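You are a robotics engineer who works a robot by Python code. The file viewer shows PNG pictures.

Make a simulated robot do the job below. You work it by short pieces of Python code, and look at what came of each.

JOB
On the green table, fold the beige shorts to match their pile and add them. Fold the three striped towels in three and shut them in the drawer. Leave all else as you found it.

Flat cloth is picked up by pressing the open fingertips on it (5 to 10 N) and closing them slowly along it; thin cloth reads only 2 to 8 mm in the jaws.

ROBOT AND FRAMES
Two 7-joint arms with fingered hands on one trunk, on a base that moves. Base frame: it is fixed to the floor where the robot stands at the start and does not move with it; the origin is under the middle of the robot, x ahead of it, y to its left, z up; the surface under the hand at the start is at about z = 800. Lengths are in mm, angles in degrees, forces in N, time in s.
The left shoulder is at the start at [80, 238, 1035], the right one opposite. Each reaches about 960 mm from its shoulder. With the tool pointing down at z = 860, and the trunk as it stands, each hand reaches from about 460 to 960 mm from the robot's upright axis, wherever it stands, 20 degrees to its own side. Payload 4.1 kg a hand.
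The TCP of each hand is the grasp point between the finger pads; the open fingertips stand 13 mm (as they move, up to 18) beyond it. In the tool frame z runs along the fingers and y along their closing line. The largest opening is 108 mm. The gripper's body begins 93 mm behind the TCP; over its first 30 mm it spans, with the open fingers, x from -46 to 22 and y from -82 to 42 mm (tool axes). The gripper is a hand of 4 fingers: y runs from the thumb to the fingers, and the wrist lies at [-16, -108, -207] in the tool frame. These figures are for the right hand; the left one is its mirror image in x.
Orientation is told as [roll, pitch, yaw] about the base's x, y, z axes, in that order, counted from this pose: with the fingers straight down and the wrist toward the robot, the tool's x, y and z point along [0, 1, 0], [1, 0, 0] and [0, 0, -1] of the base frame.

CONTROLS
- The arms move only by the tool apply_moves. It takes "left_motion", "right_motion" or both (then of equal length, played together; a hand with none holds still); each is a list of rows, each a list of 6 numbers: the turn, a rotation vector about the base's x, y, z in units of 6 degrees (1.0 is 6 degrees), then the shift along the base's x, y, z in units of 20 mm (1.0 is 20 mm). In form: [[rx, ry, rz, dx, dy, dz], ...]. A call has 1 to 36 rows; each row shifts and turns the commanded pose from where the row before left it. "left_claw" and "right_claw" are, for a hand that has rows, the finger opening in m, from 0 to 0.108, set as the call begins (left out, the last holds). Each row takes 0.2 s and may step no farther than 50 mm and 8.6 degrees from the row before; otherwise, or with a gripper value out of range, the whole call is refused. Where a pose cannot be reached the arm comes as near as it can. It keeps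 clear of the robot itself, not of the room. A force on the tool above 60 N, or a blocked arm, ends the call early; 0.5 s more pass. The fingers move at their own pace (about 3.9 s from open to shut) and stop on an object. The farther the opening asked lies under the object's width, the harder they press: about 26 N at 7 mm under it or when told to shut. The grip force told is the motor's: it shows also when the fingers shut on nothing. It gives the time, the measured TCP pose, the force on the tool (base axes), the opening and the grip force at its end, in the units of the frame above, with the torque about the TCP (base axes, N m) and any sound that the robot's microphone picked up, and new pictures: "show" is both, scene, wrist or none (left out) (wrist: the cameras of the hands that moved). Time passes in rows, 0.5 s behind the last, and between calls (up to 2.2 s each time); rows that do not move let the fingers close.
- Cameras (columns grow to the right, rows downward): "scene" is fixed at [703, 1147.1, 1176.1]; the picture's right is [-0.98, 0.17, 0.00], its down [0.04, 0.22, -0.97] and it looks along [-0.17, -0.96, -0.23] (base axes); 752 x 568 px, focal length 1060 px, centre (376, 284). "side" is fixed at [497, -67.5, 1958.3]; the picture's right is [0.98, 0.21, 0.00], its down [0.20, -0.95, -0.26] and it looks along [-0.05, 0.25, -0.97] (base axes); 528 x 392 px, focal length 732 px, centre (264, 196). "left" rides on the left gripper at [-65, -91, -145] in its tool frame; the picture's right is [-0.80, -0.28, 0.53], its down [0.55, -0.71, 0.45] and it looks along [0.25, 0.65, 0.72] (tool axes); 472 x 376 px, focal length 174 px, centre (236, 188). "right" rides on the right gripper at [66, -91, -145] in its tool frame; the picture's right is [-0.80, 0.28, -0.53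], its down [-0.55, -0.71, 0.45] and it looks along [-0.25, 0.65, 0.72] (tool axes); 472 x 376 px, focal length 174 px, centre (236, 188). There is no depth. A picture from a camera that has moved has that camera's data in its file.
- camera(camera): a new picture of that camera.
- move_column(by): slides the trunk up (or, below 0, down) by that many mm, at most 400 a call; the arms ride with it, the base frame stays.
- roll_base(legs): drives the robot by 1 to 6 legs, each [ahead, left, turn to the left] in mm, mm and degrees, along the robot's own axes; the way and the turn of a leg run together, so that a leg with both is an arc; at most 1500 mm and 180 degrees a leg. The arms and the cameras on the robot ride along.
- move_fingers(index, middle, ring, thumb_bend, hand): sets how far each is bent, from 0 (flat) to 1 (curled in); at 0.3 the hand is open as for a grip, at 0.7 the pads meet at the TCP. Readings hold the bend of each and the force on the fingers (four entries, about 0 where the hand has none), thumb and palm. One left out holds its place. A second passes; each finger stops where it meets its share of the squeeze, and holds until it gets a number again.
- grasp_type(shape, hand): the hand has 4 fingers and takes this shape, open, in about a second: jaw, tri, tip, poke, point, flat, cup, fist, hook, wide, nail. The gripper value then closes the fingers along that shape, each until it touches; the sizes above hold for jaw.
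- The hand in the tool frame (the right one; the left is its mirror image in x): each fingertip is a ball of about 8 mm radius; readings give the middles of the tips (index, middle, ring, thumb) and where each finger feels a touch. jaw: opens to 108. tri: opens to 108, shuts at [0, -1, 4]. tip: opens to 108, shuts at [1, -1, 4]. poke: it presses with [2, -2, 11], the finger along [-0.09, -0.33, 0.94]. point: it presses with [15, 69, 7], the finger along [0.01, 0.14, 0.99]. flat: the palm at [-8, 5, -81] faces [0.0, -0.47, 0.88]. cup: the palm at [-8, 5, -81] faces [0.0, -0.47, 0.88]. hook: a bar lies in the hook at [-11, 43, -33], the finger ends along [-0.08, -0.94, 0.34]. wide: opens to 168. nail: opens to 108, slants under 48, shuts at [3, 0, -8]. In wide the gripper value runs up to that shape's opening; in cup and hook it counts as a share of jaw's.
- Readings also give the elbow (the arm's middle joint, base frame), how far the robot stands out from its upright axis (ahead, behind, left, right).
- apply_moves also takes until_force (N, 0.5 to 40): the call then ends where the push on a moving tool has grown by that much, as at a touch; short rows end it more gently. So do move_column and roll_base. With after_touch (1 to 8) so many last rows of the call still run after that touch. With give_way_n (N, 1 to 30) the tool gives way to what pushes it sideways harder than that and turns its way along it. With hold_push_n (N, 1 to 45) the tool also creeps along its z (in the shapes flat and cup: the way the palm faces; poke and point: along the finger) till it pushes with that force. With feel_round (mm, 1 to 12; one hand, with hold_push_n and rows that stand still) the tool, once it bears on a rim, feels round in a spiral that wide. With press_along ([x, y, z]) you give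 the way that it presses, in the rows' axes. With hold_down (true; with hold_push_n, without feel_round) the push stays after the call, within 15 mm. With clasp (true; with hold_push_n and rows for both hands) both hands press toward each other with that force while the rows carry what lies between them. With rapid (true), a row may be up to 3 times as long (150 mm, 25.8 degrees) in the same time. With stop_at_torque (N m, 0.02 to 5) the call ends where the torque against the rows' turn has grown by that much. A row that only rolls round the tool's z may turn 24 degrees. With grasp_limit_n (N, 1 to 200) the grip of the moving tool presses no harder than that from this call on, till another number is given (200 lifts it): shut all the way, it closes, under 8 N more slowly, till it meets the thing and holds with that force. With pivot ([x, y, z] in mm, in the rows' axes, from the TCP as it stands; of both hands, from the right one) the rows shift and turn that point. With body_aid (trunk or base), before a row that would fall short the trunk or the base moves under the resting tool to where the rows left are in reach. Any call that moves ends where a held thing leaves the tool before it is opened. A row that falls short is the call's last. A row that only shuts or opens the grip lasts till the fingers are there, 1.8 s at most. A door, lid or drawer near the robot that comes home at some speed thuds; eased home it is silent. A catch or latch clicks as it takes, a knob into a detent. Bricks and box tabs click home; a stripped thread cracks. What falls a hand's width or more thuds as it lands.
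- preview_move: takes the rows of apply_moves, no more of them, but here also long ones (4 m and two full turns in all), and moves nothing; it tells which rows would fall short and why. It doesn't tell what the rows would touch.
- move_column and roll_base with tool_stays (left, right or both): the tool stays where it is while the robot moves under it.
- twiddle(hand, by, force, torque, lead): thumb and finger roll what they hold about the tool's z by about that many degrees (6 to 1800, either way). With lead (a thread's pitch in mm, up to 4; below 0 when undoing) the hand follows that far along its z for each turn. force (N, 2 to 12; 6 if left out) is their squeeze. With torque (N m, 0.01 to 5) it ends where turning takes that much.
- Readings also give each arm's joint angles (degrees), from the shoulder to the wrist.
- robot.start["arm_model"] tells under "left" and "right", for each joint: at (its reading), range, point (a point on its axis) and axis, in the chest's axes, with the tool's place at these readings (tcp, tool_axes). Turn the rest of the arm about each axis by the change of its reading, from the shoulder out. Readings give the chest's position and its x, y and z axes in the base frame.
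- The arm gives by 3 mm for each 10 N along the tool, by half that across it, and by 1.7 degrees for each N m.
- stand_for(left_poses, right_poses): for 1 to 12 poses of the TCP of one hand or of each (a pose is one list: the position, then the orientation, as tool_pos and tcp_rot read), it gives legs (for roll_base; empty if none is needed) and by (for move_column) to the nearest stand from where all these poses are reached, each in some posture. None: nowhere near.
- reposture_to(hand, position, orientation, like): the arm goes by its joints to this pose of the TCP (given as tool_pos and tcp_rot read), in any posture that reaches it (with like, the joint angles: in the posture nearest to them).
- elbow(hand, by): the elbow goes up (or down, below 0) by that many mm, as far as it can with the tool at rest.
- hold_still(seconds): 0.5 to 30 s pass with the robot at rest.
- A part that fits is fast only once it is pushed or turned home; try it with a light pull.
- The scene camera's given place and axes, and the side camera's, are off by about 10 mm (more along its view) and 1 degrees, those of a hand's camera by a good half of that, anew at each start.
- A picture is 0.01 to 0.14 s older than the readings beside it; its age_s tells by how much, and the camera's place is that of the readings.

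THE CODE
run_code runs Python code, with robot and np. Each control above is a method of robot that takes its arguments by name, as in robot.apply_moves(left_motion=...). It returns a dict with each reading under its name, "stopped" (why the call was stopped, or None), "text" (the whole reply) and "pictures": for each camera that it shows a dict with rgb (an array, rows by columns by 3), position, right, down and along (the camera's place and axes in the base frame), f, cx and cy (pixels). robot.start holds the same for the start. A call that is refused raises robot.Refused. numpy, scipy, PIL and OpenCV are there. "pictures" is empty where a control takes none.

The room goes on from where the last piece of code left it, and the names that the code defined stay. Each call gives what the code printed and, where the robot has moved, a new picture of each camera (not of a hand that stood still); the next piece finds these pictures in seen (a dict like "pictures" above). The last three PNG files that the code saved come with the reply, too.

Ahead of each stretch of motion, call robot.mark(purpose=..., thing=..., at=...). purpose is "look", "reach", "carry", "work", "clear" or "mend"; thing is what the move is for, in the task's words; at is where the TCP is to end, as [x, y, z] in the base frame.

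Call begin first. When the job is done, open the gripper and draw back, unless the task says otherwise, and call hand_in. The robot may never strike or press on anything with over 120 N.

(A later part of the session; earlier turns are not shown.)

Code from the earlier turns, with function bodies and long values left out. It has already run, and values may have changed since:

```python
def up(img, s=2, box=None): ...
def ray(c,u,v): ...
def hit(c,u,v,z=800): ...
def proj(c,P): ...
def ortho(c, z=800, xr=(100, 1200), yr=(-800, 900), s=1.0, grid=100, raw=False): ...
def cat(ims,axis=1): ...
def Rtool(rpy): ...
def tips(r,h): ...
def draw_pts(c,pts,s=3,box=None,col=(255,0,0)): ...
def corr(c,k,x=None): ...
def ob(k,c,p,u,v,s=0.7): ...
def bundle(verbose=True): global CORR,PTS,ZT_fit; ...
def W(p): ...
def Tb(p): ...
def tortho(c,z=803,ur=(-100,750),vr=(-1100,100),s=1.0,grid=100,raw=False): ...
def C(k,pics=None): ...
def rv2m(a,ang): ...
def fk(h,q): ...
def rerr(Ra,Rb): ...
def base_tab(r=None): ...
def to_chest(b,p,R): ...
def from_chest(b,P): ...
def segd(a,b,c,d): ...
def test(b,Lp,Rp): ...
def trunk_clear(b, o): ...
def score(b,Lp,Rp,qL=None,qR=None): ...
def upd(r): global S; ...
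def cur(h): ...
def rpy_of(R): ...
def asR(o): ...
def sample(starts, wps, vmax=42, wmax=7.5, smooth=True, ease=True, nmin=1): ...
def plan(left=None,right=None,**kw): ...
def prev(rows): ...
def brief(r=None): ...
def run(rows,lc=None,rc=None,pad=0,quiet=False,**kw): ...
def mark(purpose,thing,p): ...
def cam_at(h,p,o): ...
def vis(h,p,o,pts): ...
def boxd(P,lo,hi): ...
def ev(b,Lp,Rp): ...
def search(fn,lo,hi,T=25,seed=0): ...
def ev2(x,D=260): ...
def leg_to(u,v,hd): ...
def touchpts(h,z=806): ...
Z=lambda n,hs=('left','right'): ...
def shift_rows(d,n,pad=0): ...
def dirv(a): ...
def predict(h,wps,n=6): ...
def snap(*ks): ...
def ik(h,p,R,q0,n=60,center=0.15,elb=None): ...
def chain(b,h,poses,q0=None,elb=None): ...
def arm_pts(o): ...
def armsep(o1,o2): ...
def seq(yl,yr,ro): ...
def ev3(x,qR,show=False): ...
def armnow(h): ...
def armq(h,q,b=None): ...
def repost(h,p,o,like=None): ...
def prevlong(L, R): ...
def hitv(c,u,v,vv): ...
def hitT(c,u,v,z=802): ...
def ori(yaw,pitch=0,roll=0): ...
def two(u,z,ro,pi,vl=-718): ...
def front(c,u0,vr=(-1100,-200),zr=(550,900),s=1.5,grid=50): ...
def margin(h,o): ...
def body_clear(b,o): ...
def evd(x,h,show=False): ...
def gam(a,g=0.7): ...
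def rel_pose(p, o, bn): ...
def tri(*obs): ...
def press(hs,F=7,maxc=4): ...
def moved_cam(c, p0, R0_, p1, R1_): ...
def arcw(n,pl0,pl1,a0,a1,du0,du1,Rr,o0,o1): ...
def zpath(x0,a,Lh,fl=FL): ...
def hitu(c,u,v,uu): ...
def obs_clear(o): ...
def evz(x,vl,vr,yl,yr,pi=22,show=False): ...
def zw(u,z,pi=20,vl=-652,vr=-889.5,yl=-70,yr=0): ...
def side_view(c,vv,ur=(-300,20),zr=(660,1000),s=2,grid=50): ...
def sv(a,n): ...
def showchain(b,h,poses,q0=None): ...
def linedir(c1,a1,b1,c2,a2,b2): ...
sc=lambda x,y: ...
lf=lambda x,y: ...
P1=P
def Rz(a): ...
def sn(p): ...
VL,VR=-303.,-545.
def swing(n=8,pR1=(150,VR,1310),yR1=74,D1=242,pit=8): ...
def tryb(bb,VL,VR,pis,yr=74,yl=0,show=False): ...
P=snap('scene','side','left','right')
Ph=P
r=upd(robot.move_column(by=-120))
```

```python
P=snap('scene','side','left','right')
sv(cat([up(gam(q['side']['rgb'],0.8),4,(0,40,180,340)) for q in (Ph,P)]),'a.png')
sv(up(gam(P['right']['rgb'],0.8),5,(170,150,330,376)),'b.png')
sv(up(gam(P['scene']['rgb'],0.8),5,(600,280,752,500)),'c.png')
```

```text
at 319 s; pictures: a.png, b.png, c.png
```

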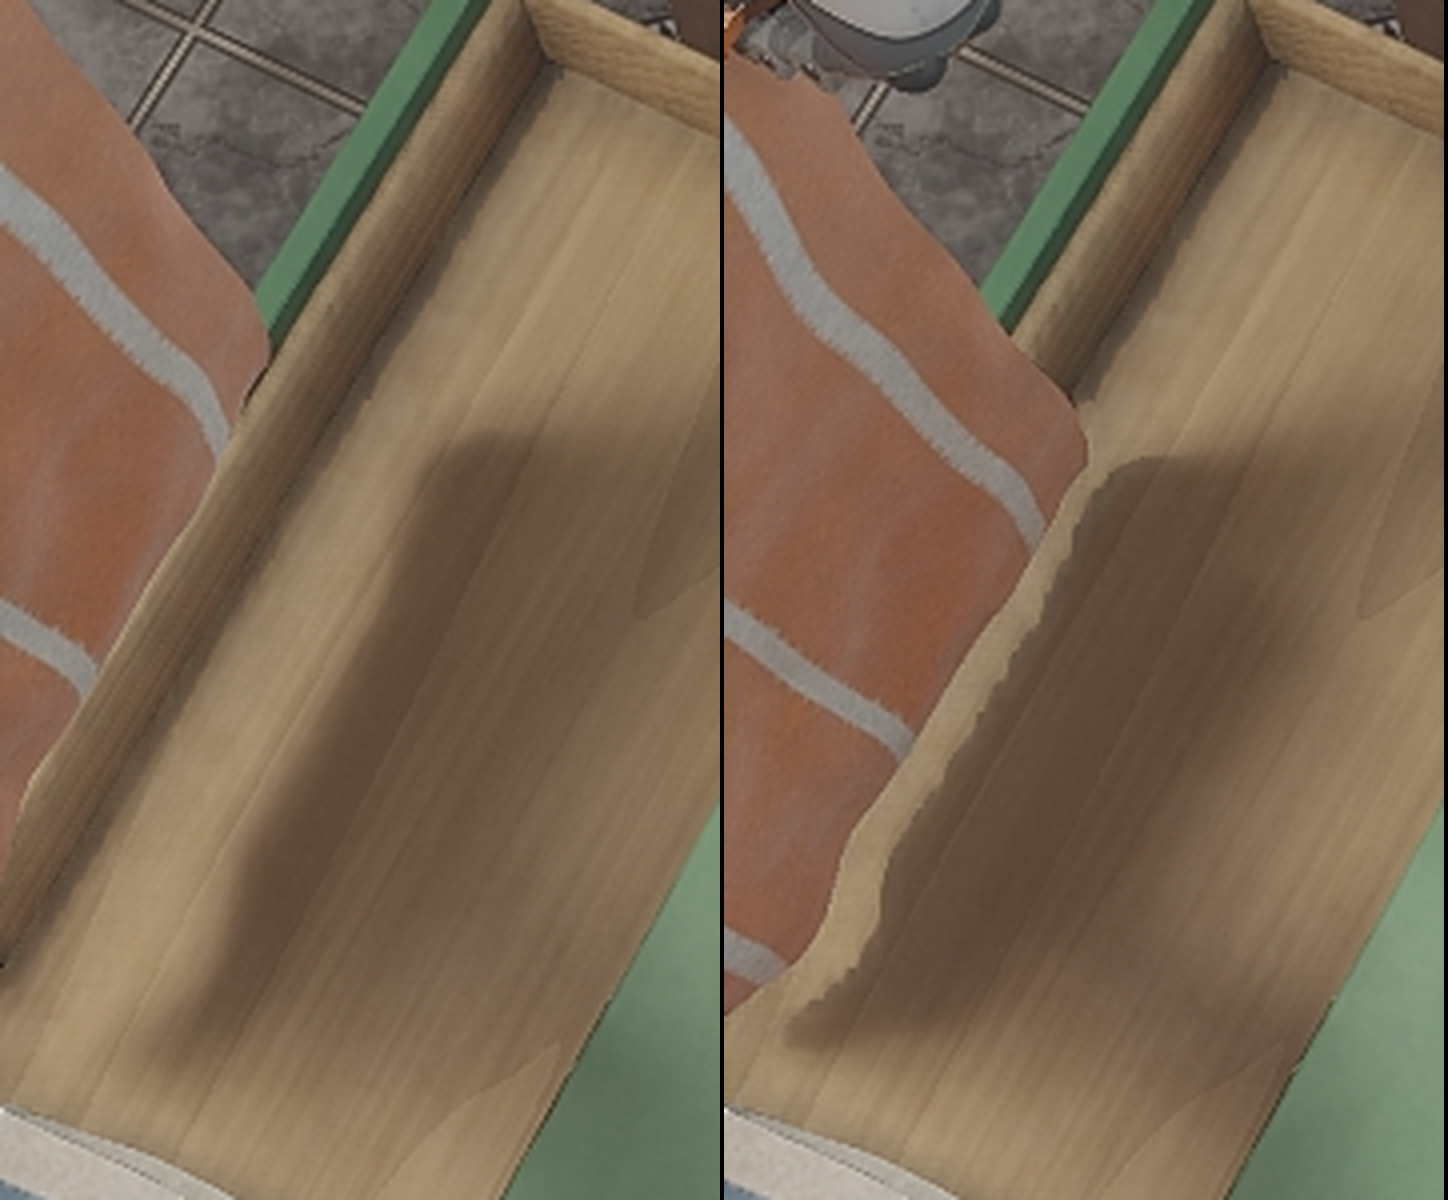

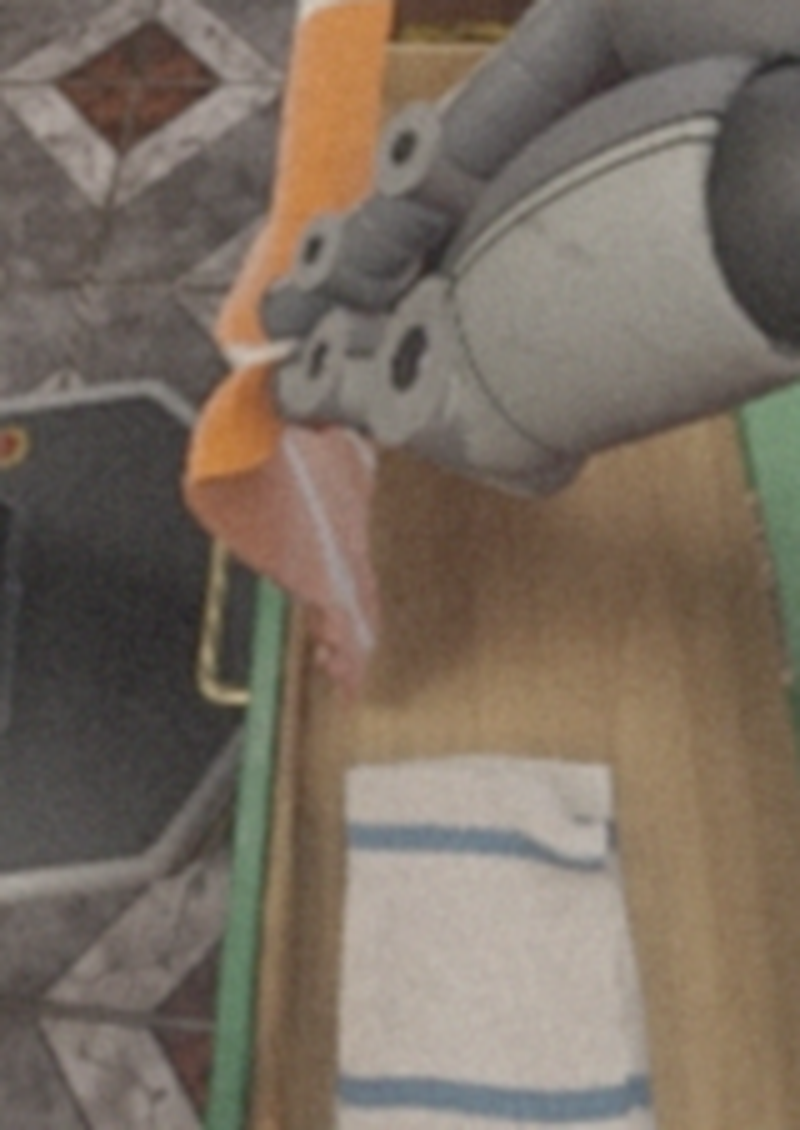

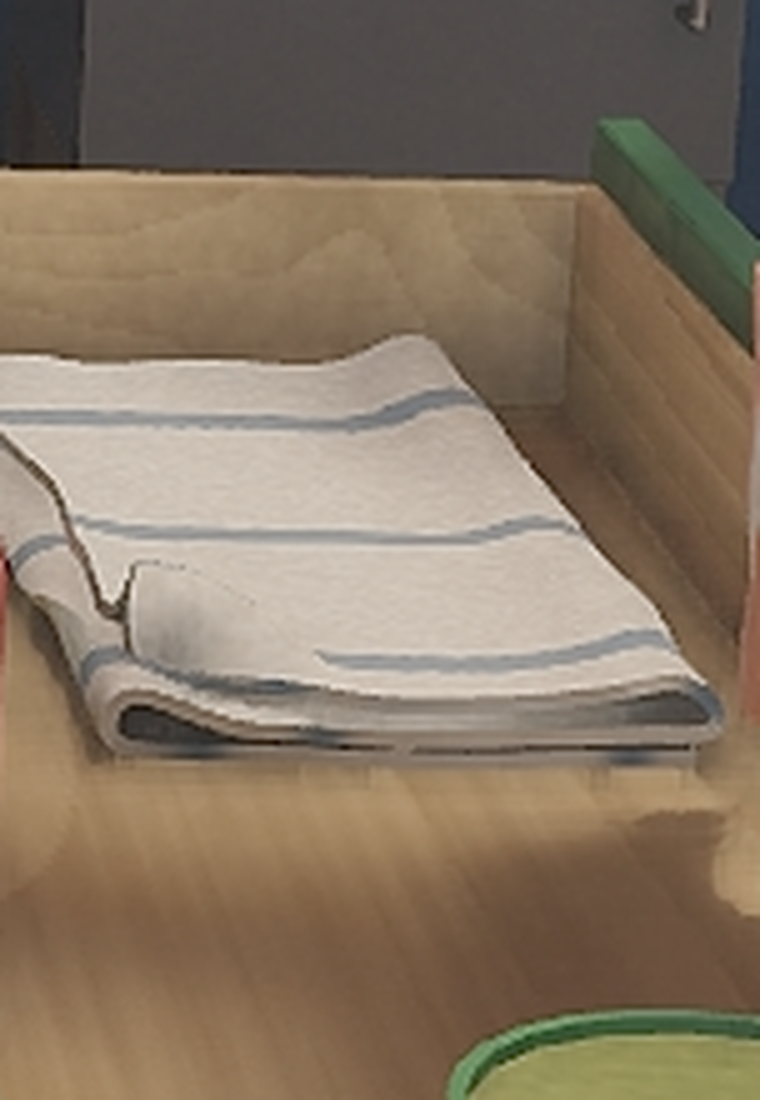

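```python
print([hitv(P['scene'],750,425,vv).round() for vv in(-540,-560,-580)])
print('stripe',[hitv(P['scene'],751,385,vv).round() for vv in(-540,-560,-580)])
for nm,c,px in [('sideLcorner',P['side'],((1088-724)/4,40+462/4)),('sideLstripe',P['side'],((1040-724)/4,40+545/4)),('sideMid',P['side'],((907-724)/4,40+755/4)),('sideRstripe',P['side'],((778-724)/4,40+975/4)),('rCorner',P['right'],(170+358/5,150+690/5)),('rStripe',P['right'],(170+371/5,150+648/5)),('rEdge',P['right'],(170+376/5,150+560/5))]:
    print(nm,[hitT(c,*px,z)[:2].round() for z in(700,712,725,740)])
print(tri((P['side'],(778-724)/4,40+975/4),(P['right'],170+371/5,150+648/5)))
print('shadow',[hitT(P['side'],(x-724)/4,40+y/4,686).round() for x,y in[(1105,478),(937,772),(790,1025)]],[hitT(Ph['side'],x/4,40+y/4,686).round() for x,y in[(440,460),(272,793),(150,1050)]])
sv(up(gam(P['scene']['rgb'],0.8),12,(715,350,752,470)),'c.png')
```

```text
[array([-226., -540.,  724.]), array([-232., -560.,  717.]), array([-237., -580.,  710.])]
stripe [array([-224., -540.,  774.]), array([-229., -560.,  768.]), array([-234., -580.,  762.])]
sideLcorner [array([-236., -293.]), array([-232., -295.]), array([-227., -298.]), array([-222., -300.])]
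sideLstripe [array([-236., -336.]), array([-232., -338.]), array([-227., -340.]), array([-222., -342.])]
sideMid [array([-240., -445.]), array([-236., -446.]), array([-231., -446.]), array([-226., -447.])]
sideRstripe [array([-241., -553.]), array([-236., -552.]), array([-232., -552.]), array([-226., -551.])]
rCorner [array([-235., -571.]), array([-234., -572.]), array([-234., -573.]), array([-233., -574.])]
rStripe [array([-227., -547.]), array([-227., -548.]), array([-226., -550.]), array([-226., -551.])]
rEdge [array([-226., -494.]), array([-225., -496.]), array([-225., -498.]), array([-224., -501.])]
(array([-225.9, -551.4,  740.5]), [0.0, 0.0])
shadow [array([-231., -294.,  686.]), array([-230., -445.,  686.]), array([-230., -569.,  686.])] [array([-211., -275.,  686.]), array([-202., -442.,  686.]), array([-192., -562.,  686.])]
at 319 s; pictures: c.png
```

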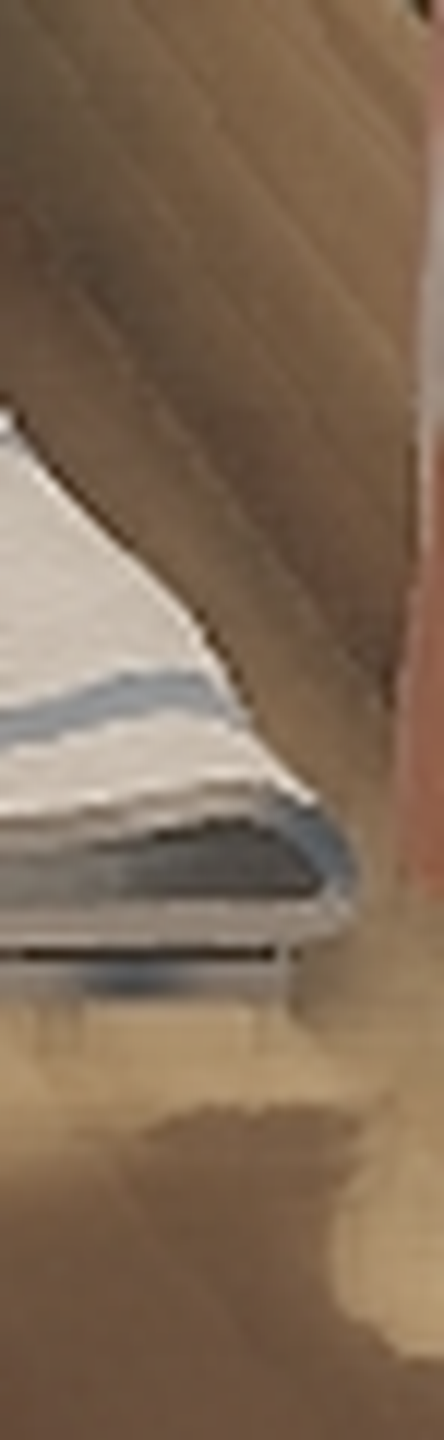

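```python
VL,VR=-300.6,-541.6
ZP=[(-218,1147,36,0,36,74),(-192,1129,36,0,36,74),(-82,1008,29,-1,29,74),(-231,856,27,-4,27,76),(-168,797,24,-8,18,80),(-99,731,20,-12,7,84)]
Lw=[((u+(2 if i==5 else 0),VL+dv,z+(4 if i<5 else 1)),ori(0,pl)) for i,(u,z,pl,dv,pr,yr) in enumerate(ZP)]
Rw=[((u,VR+dv,z),ori(yr,pr)) for (u,z,pl,dv,pr,yr) in ZP]
a=predict('right',Rw); b=predict('left',Lw); print([round(armsep(x,y)) for x,y in zip(a,b)])
rows=plan(left=Lw,right=Rw,vmax=16,wmax=4); n=len(rows['left']); print(n)
```

```text
right (-218, -541.6, 1147) err 0 elbow [-216. -964. 1238.] wrist [-108. -650. 1323.] obs 313 q [ 48.  66. -31. 138. 116. -73.  25.]
right (-192, -541.6, 1129) err 0 elbow [-213. -959. 1230.] wrist [ -82. -650. 1305.] obs 313 q [ 48.  65. -34. 133. 115. -74.  21.]
right (-82, -542.6, 1008) err 0 elbow [-202. -925. 1177.] wrist [   6. -651. 1196.] obs 321 q [ 45.  56. -43. 114. 101. -73.   1.]
right (-231, -545.6, 856) err 0 elbow [-295. -960. 1096.] wrist [-146. -654. 1045.] obs 386 q [ 24.  56. -55. 129.  74. -58.   4.]
right (-168, -549.6, 797) err 0 elbow [-286. -939. 1080.] wrist [-107. -659.  995.] obs 386 q [ 25.  52. -57. 116.  72. -53. -12.]
right (-99, -553.6, 731) err 0 elbow [-276. -908. 1058.] wrist [ -69. -663.  936.] obs 389 q [ 27.  46. -59. 101.  71. -46. -29.]
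left (-218, -300.6, 1151) err 0 elbow [-292.   42. 1371.] wrist [-184. -284. 1382.] obs 405 q [ 85.  58. -64. 138. 101. -91.  88.]
left (-192, -300.6, 1133) err 0 elbow [-287.   34. 1383.] wrist [-158. -284. 1364.] obs 405 q [ 88.  57. -72. 133.  98. -86.  84.]
left (-82, -301.6, 1012) err 0 elbow [-252.    3. 1311.] wrist [ -76. -285. 1245.] obs 381 q [ 80.  47. -84. 116.  76. -76.  77.]
left (-231, -304.6, 860) err 0 elbow [-305.   32. 1188.] wrist [-233. -288. 1094.] obs 263 q [ 60.  48. -97. 132.  42. -75.  96.]
left (-168, -308.6, 801) err 0 elbow [-302.    7. 1149.] wrist [-183. -292. 1034.] obs 235 q [ 55.  42. -95. 116.  38. -70.  89.]
left (-97, -312.6, 732) err 0 elbow [-299.  -36. 1103.] wrist [-128. -296.  964.] obs 217 q [ 51.  33. -92.  96.  35. -61.  81.]
[307, 307, 307, 308, 307, 305]
46
at 319 s; pictures: none, as the robot has not moved
```

```python
tx=prevlong(Lw,Rw); print(tx)
if 'short' not in tx:
    rows=plan(left=Lw[:4],right=Rw[:4],vmax=15,wmax=4); print(len(rows['left']))
    mark('work','orange striped towel',Lw[3][0])
    r=run(rows)
    P=snap('scene','side','left','right')
    sv(up(gam(P['scene']['rgb'],0.8),4,(540,200,752,520)),'a.png')
    sv(up(gam(P['side']['rgb'],0.8),4,(0,80,220,392)),'b.png')
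```

```text
every row is in reach
42
t=329.4 stop=None
 left: p=[-230.3, -304.3, 859.3] rpy=[0.2, 27.3, 0.4] F=[-0.1, -2.1, 5.3] w=0.0 gf=26.1 ff=[0.0, 0.0, 0.0, 0.0, 0.1, 0.0] elb=[-348.0, 33.0, 1121.0] q=[46, 46, -82, 133, 40, -86, 87]
 right: p=[-230.7, -544.9, 855.7] rpy=[26.4, 6.3, 77.4] F=[1.8, 0.4, 0.4] w=0.0 gf=26.1 ff=[0.0, 0.0, 0.0, 0.1, 0.1, 0.1] elb=[-305.0, -959.0, 1078.0] q=[21, 54, -51, 130, 72, -61, 4]
 base=[-606.4, -476.8, 10.0, 1295.0]
 left joints allow a turn about the tool's z of: [250.0, -80.0]
 right joints allow a turn about the tool's z of: [140.0, -200.0]
 stops so far: 1
at 330 s; pictures: scene, right, left, side, a.png, b.png
```

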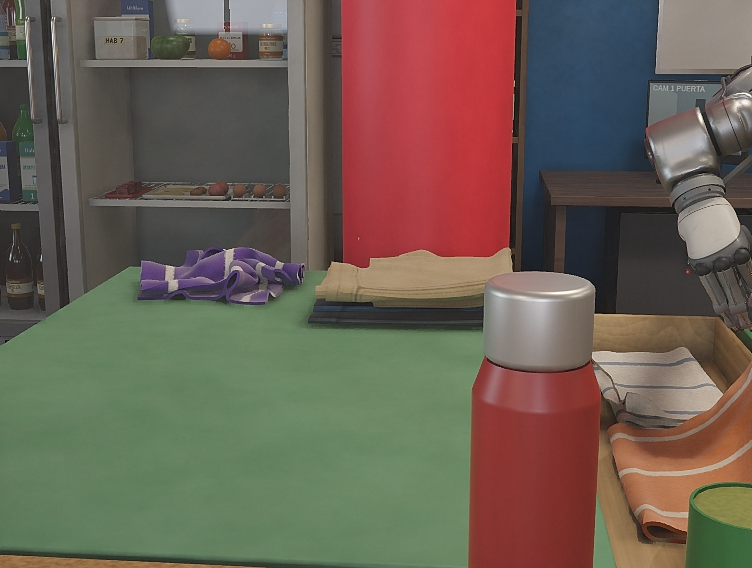

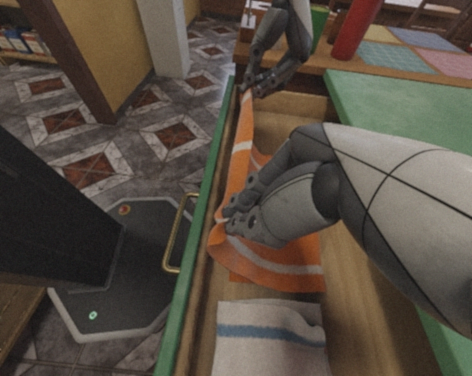

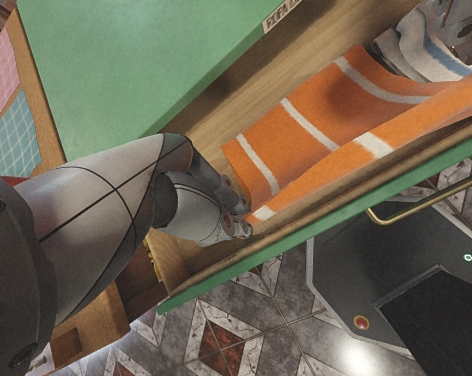

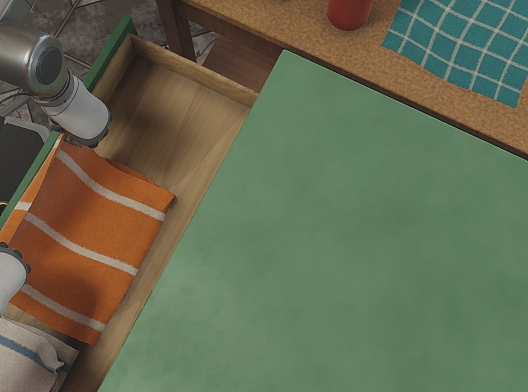

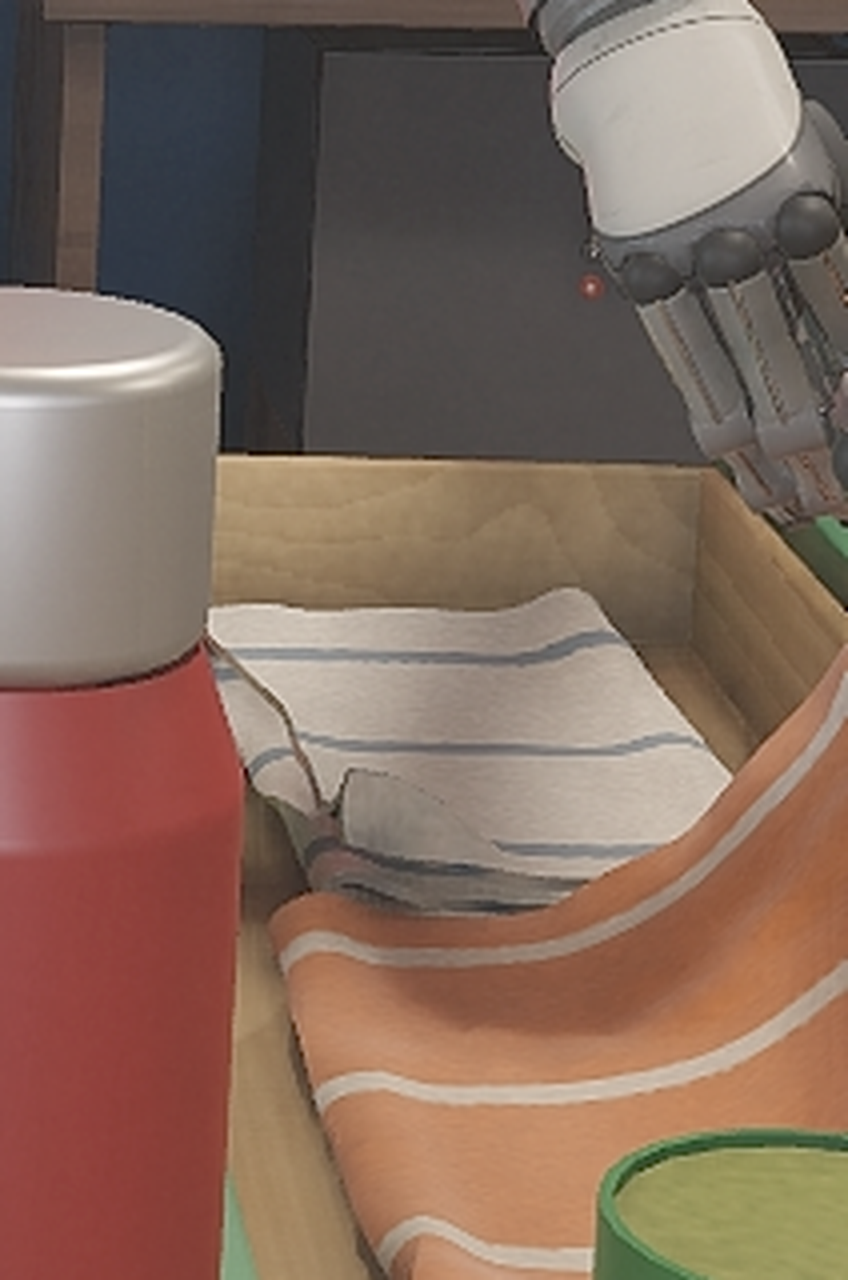

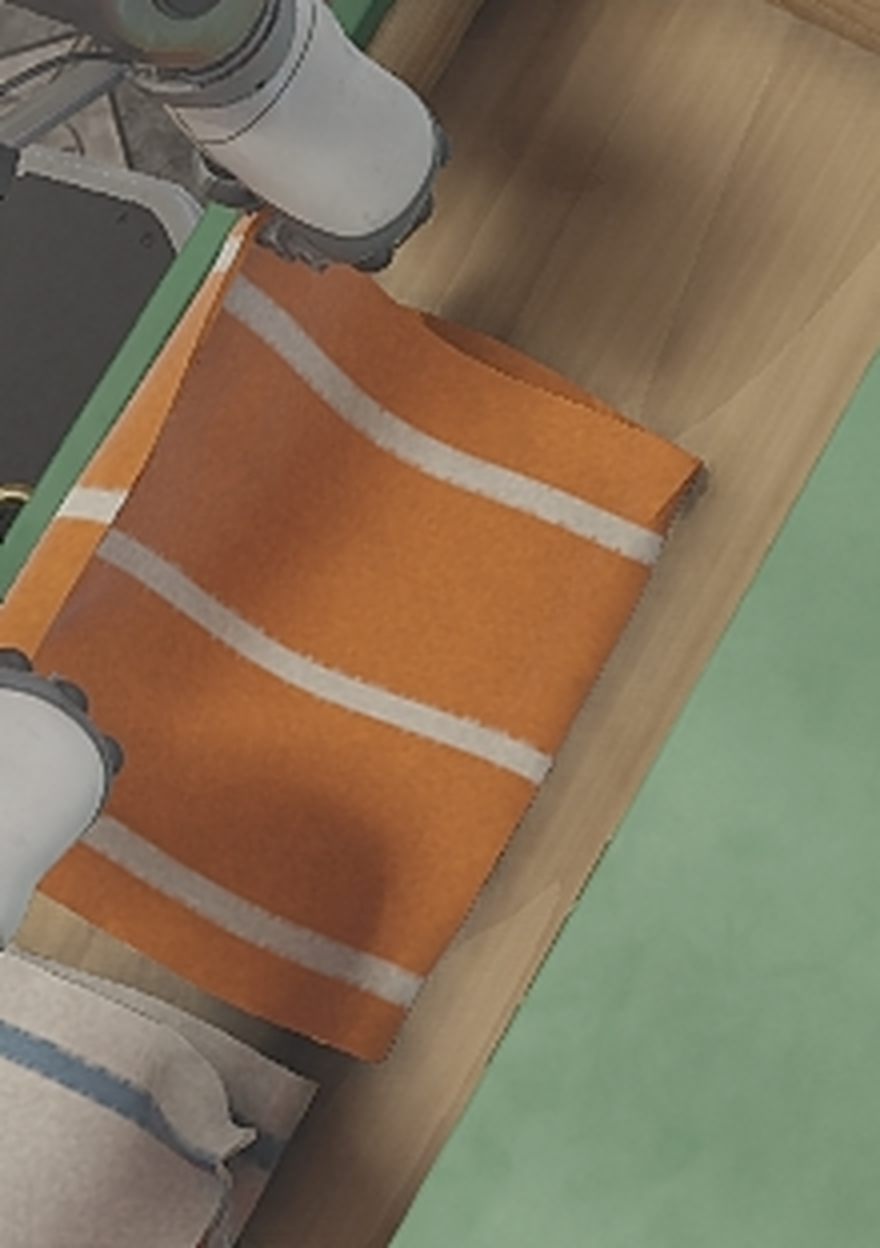

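```python
sv(cat([tortho(P['side'],695,(-300,0),(-680,-220),2.2,50)]),'a.png')
sv(tortho(P['right'],690,(-300,0),(-680,-420),3,50),'b.png')
sv(up(gam(P['right']['rgb'],0.7),8,(190,180,340,320)),'c.png')
```

```text
at 330 s; pictures: a.png, b.png, c.png
```

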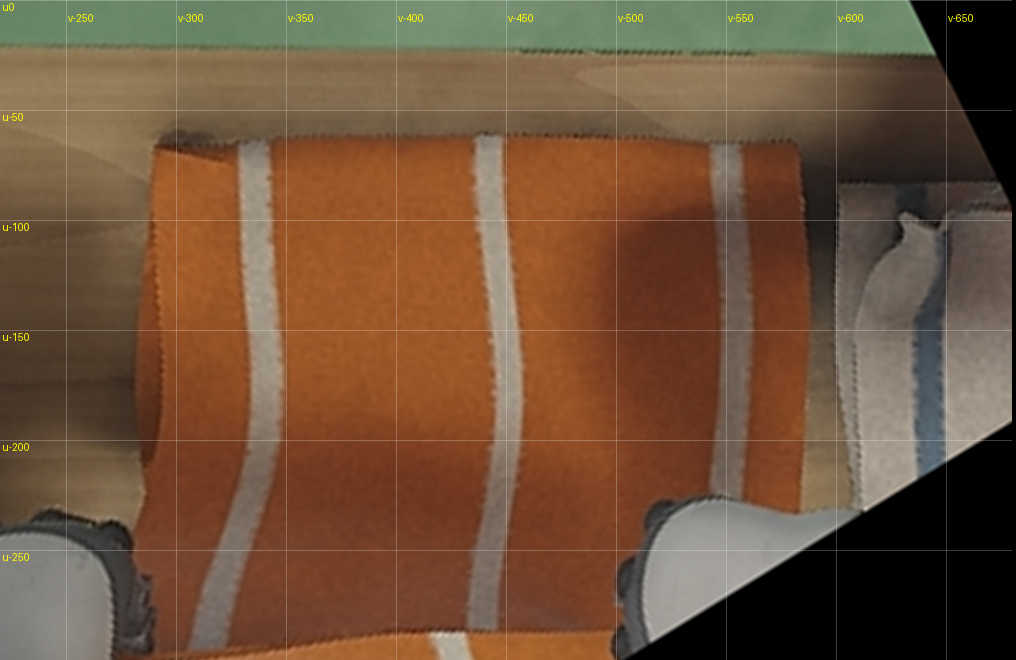

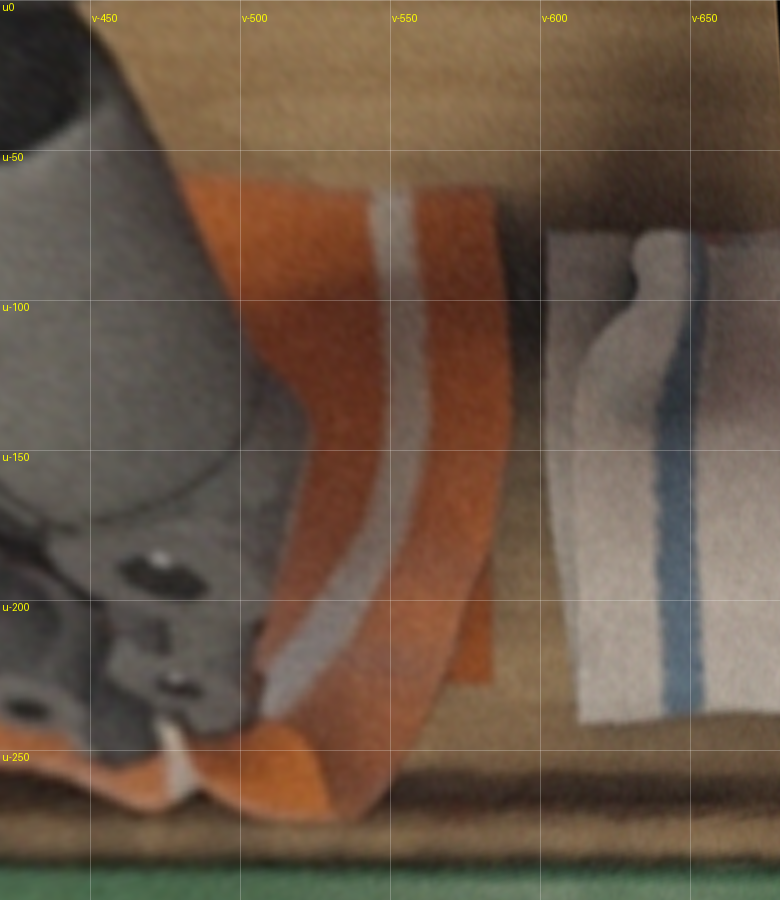

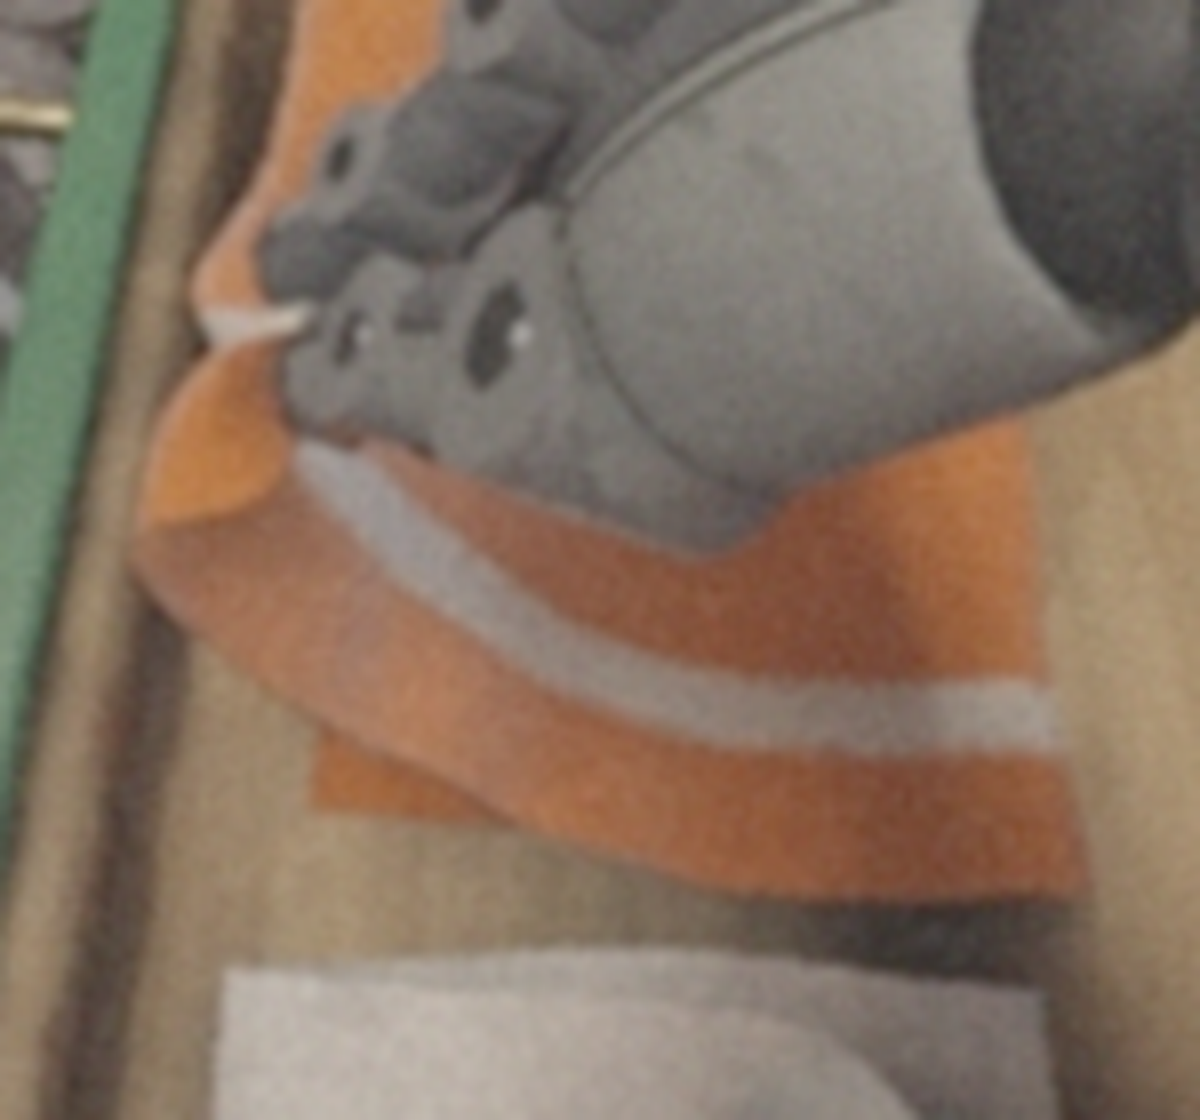

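```python
Lw=[((-161,-307,803),ori(0,22)),((-92,-310.5,736),ori(0,16))]
Rw=[((-162,-548,800),ori(80,17)),((-95,-552,734),ori(85,7))]
tx=prevlong(Lw,Rw); print(tx)
if 'short' not in tx:
    rows=plan(left=Lw,right=Rw,vmax=15,wmax=4); print(len(rows['left']))
    mark('work','orange striped towel',Lw[1][0])
    r=run(rows)
    P=snap('scene','side','left','right')
    sv(up(gam(P['scene']['rgb'],0.8),6,(580,360,752,568)),'a.png')
    sv(cat([up(gam(P['left']['rgb'],0.7),2),up(gam(P['right']['rgb'],0.7),2)]),'b.png')
    sv(up(gam(P['right']['rgb'],0.7),8,(170,170,330,310)),'c.png')
```

```text
every row is in reach
13
t=332.9 stop=None
 left: p=[-91.9, -310.8, 736.4] rpy=[-0.1, 15.9, -0.3] F=[-1.9, -0.8, 3.4] w=0.0 gf=26.3 ff=[0.0, 0.0, 0.1, 0.0, 0.0, 0.0] elb=[-330.0, -30.0, 1071.0] q=[44, 34, -85, 99, 27, -65, 78]
 right: p=[-94.6, -552.2, 733.9] rpy=[6.8, 0.5, 84.9] F=[-0.4, 0.9, -0.6] w=0.0 gf=25.9 ff=[0.0, 0.0, 0.1, 0.1, 0.1, 0.0] elb=[-281.0, -909.0, 1047.0] q=[25, 45, -55, 102, 70, -49, -30]
 base=[-606.4, -476.8, 10.0, 1295.4]
 left joints allow a turn about the tool's z of: [50.0, -140.0]
 right joints allow a turn about the tool's z of: [140.0, -180.0]
 stops so far: 1
at 333 s; pictures: scene, right, left, side, a.png, b.png, c.png
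```

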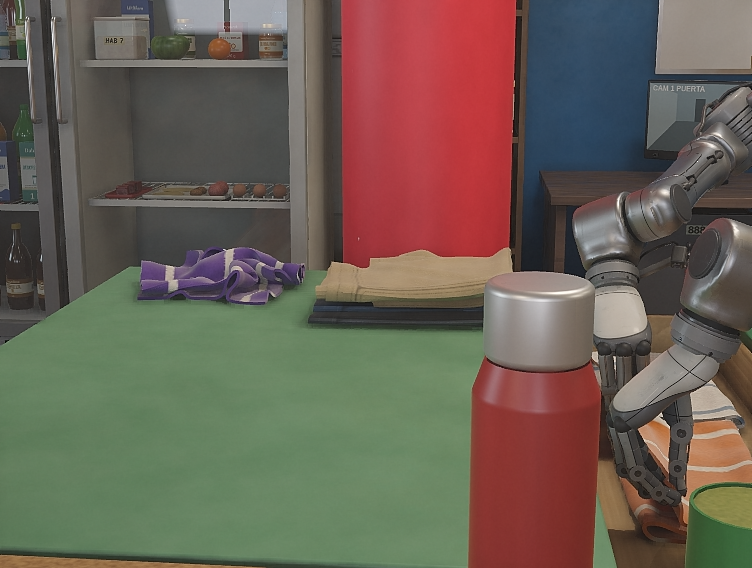

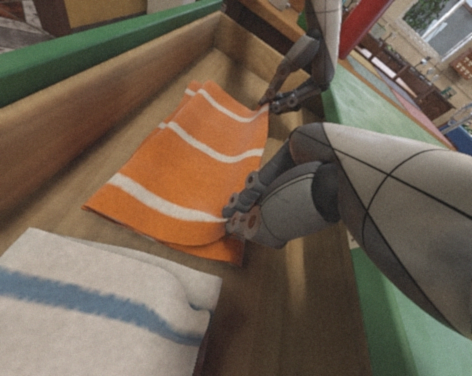

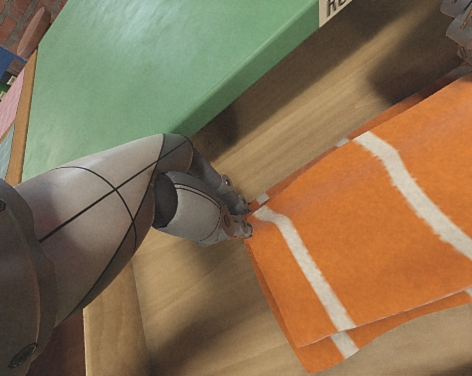

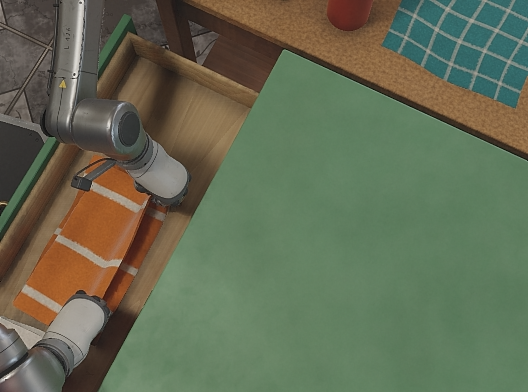

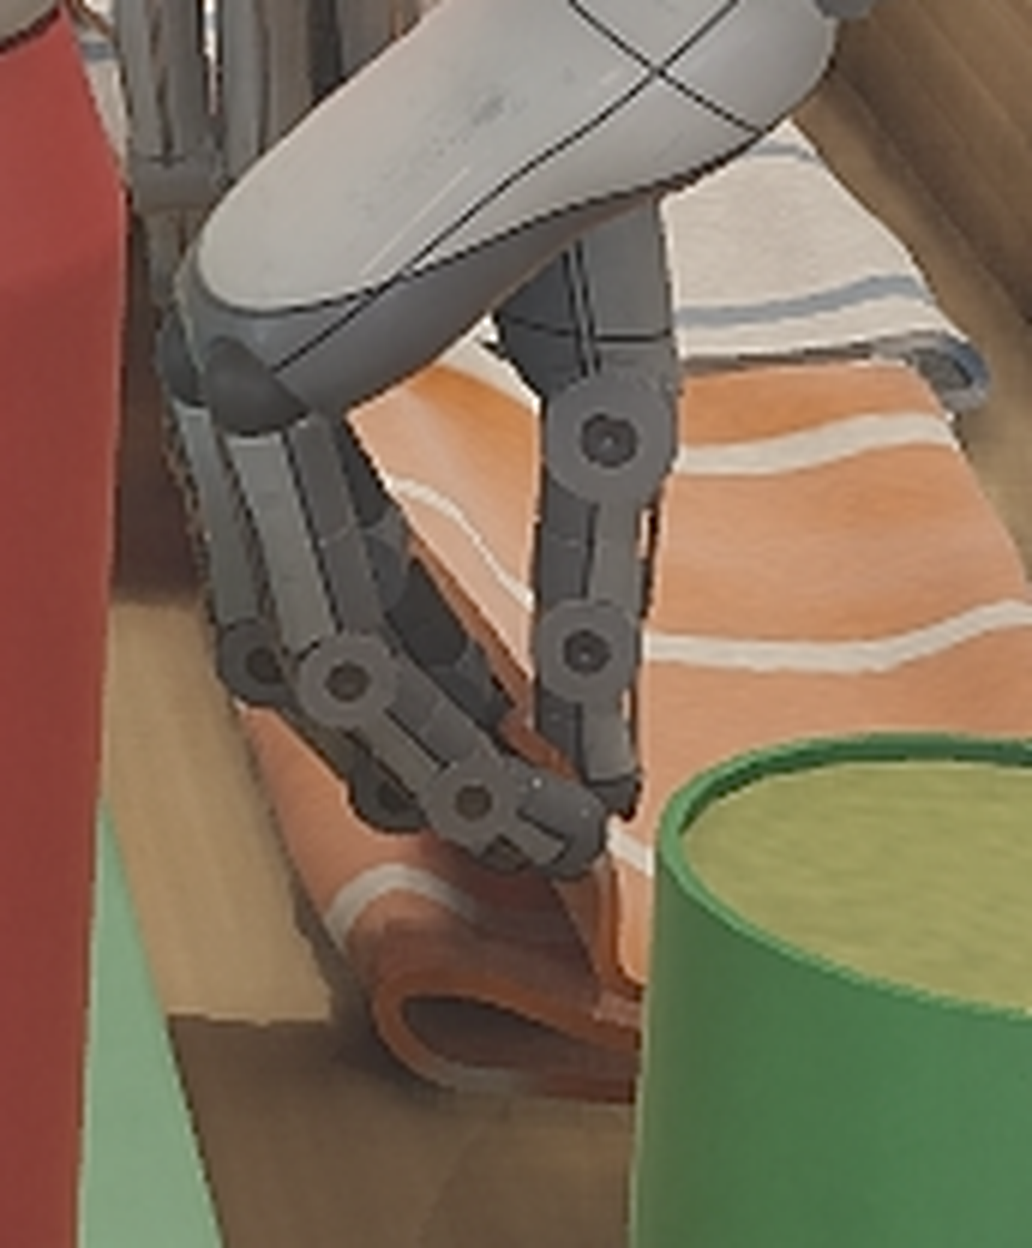

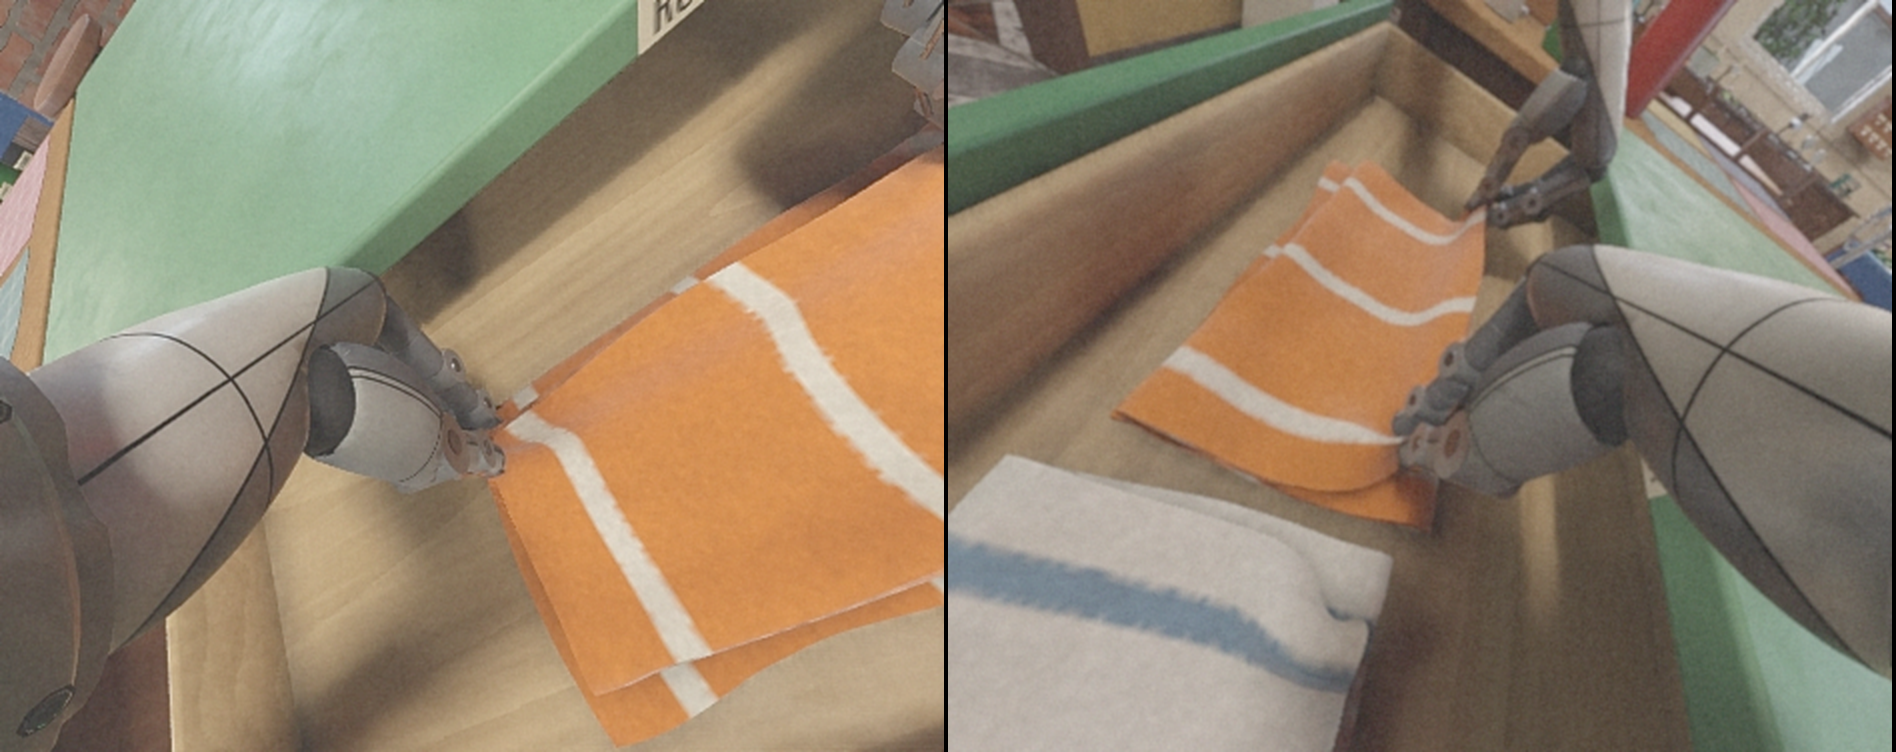

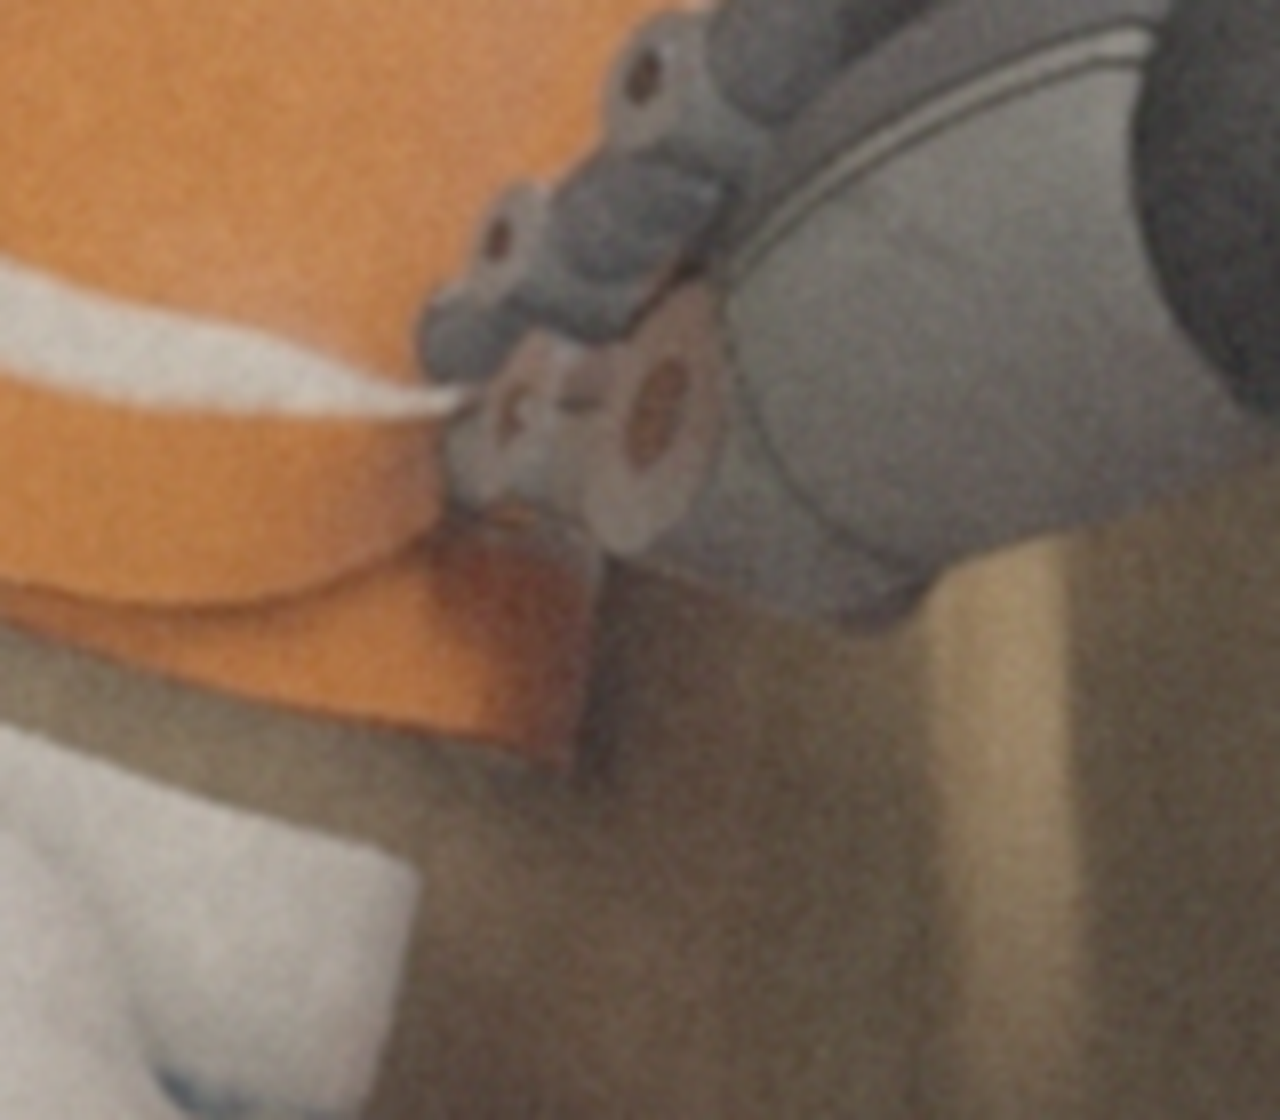

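```python
sv(cat([tortho(P['side'],700,(-290,-20),(-640,-240),2.2,50),tortho(P['right'],700,(-290,-20),(-640,-240),2.2,50)]),'a.png')
sv(tortho(P['left'],700,(-290,-20),(-640,-240),2.2,50),'b.png')
```

```text
at 333 s; pictures: a.png, b.png
```

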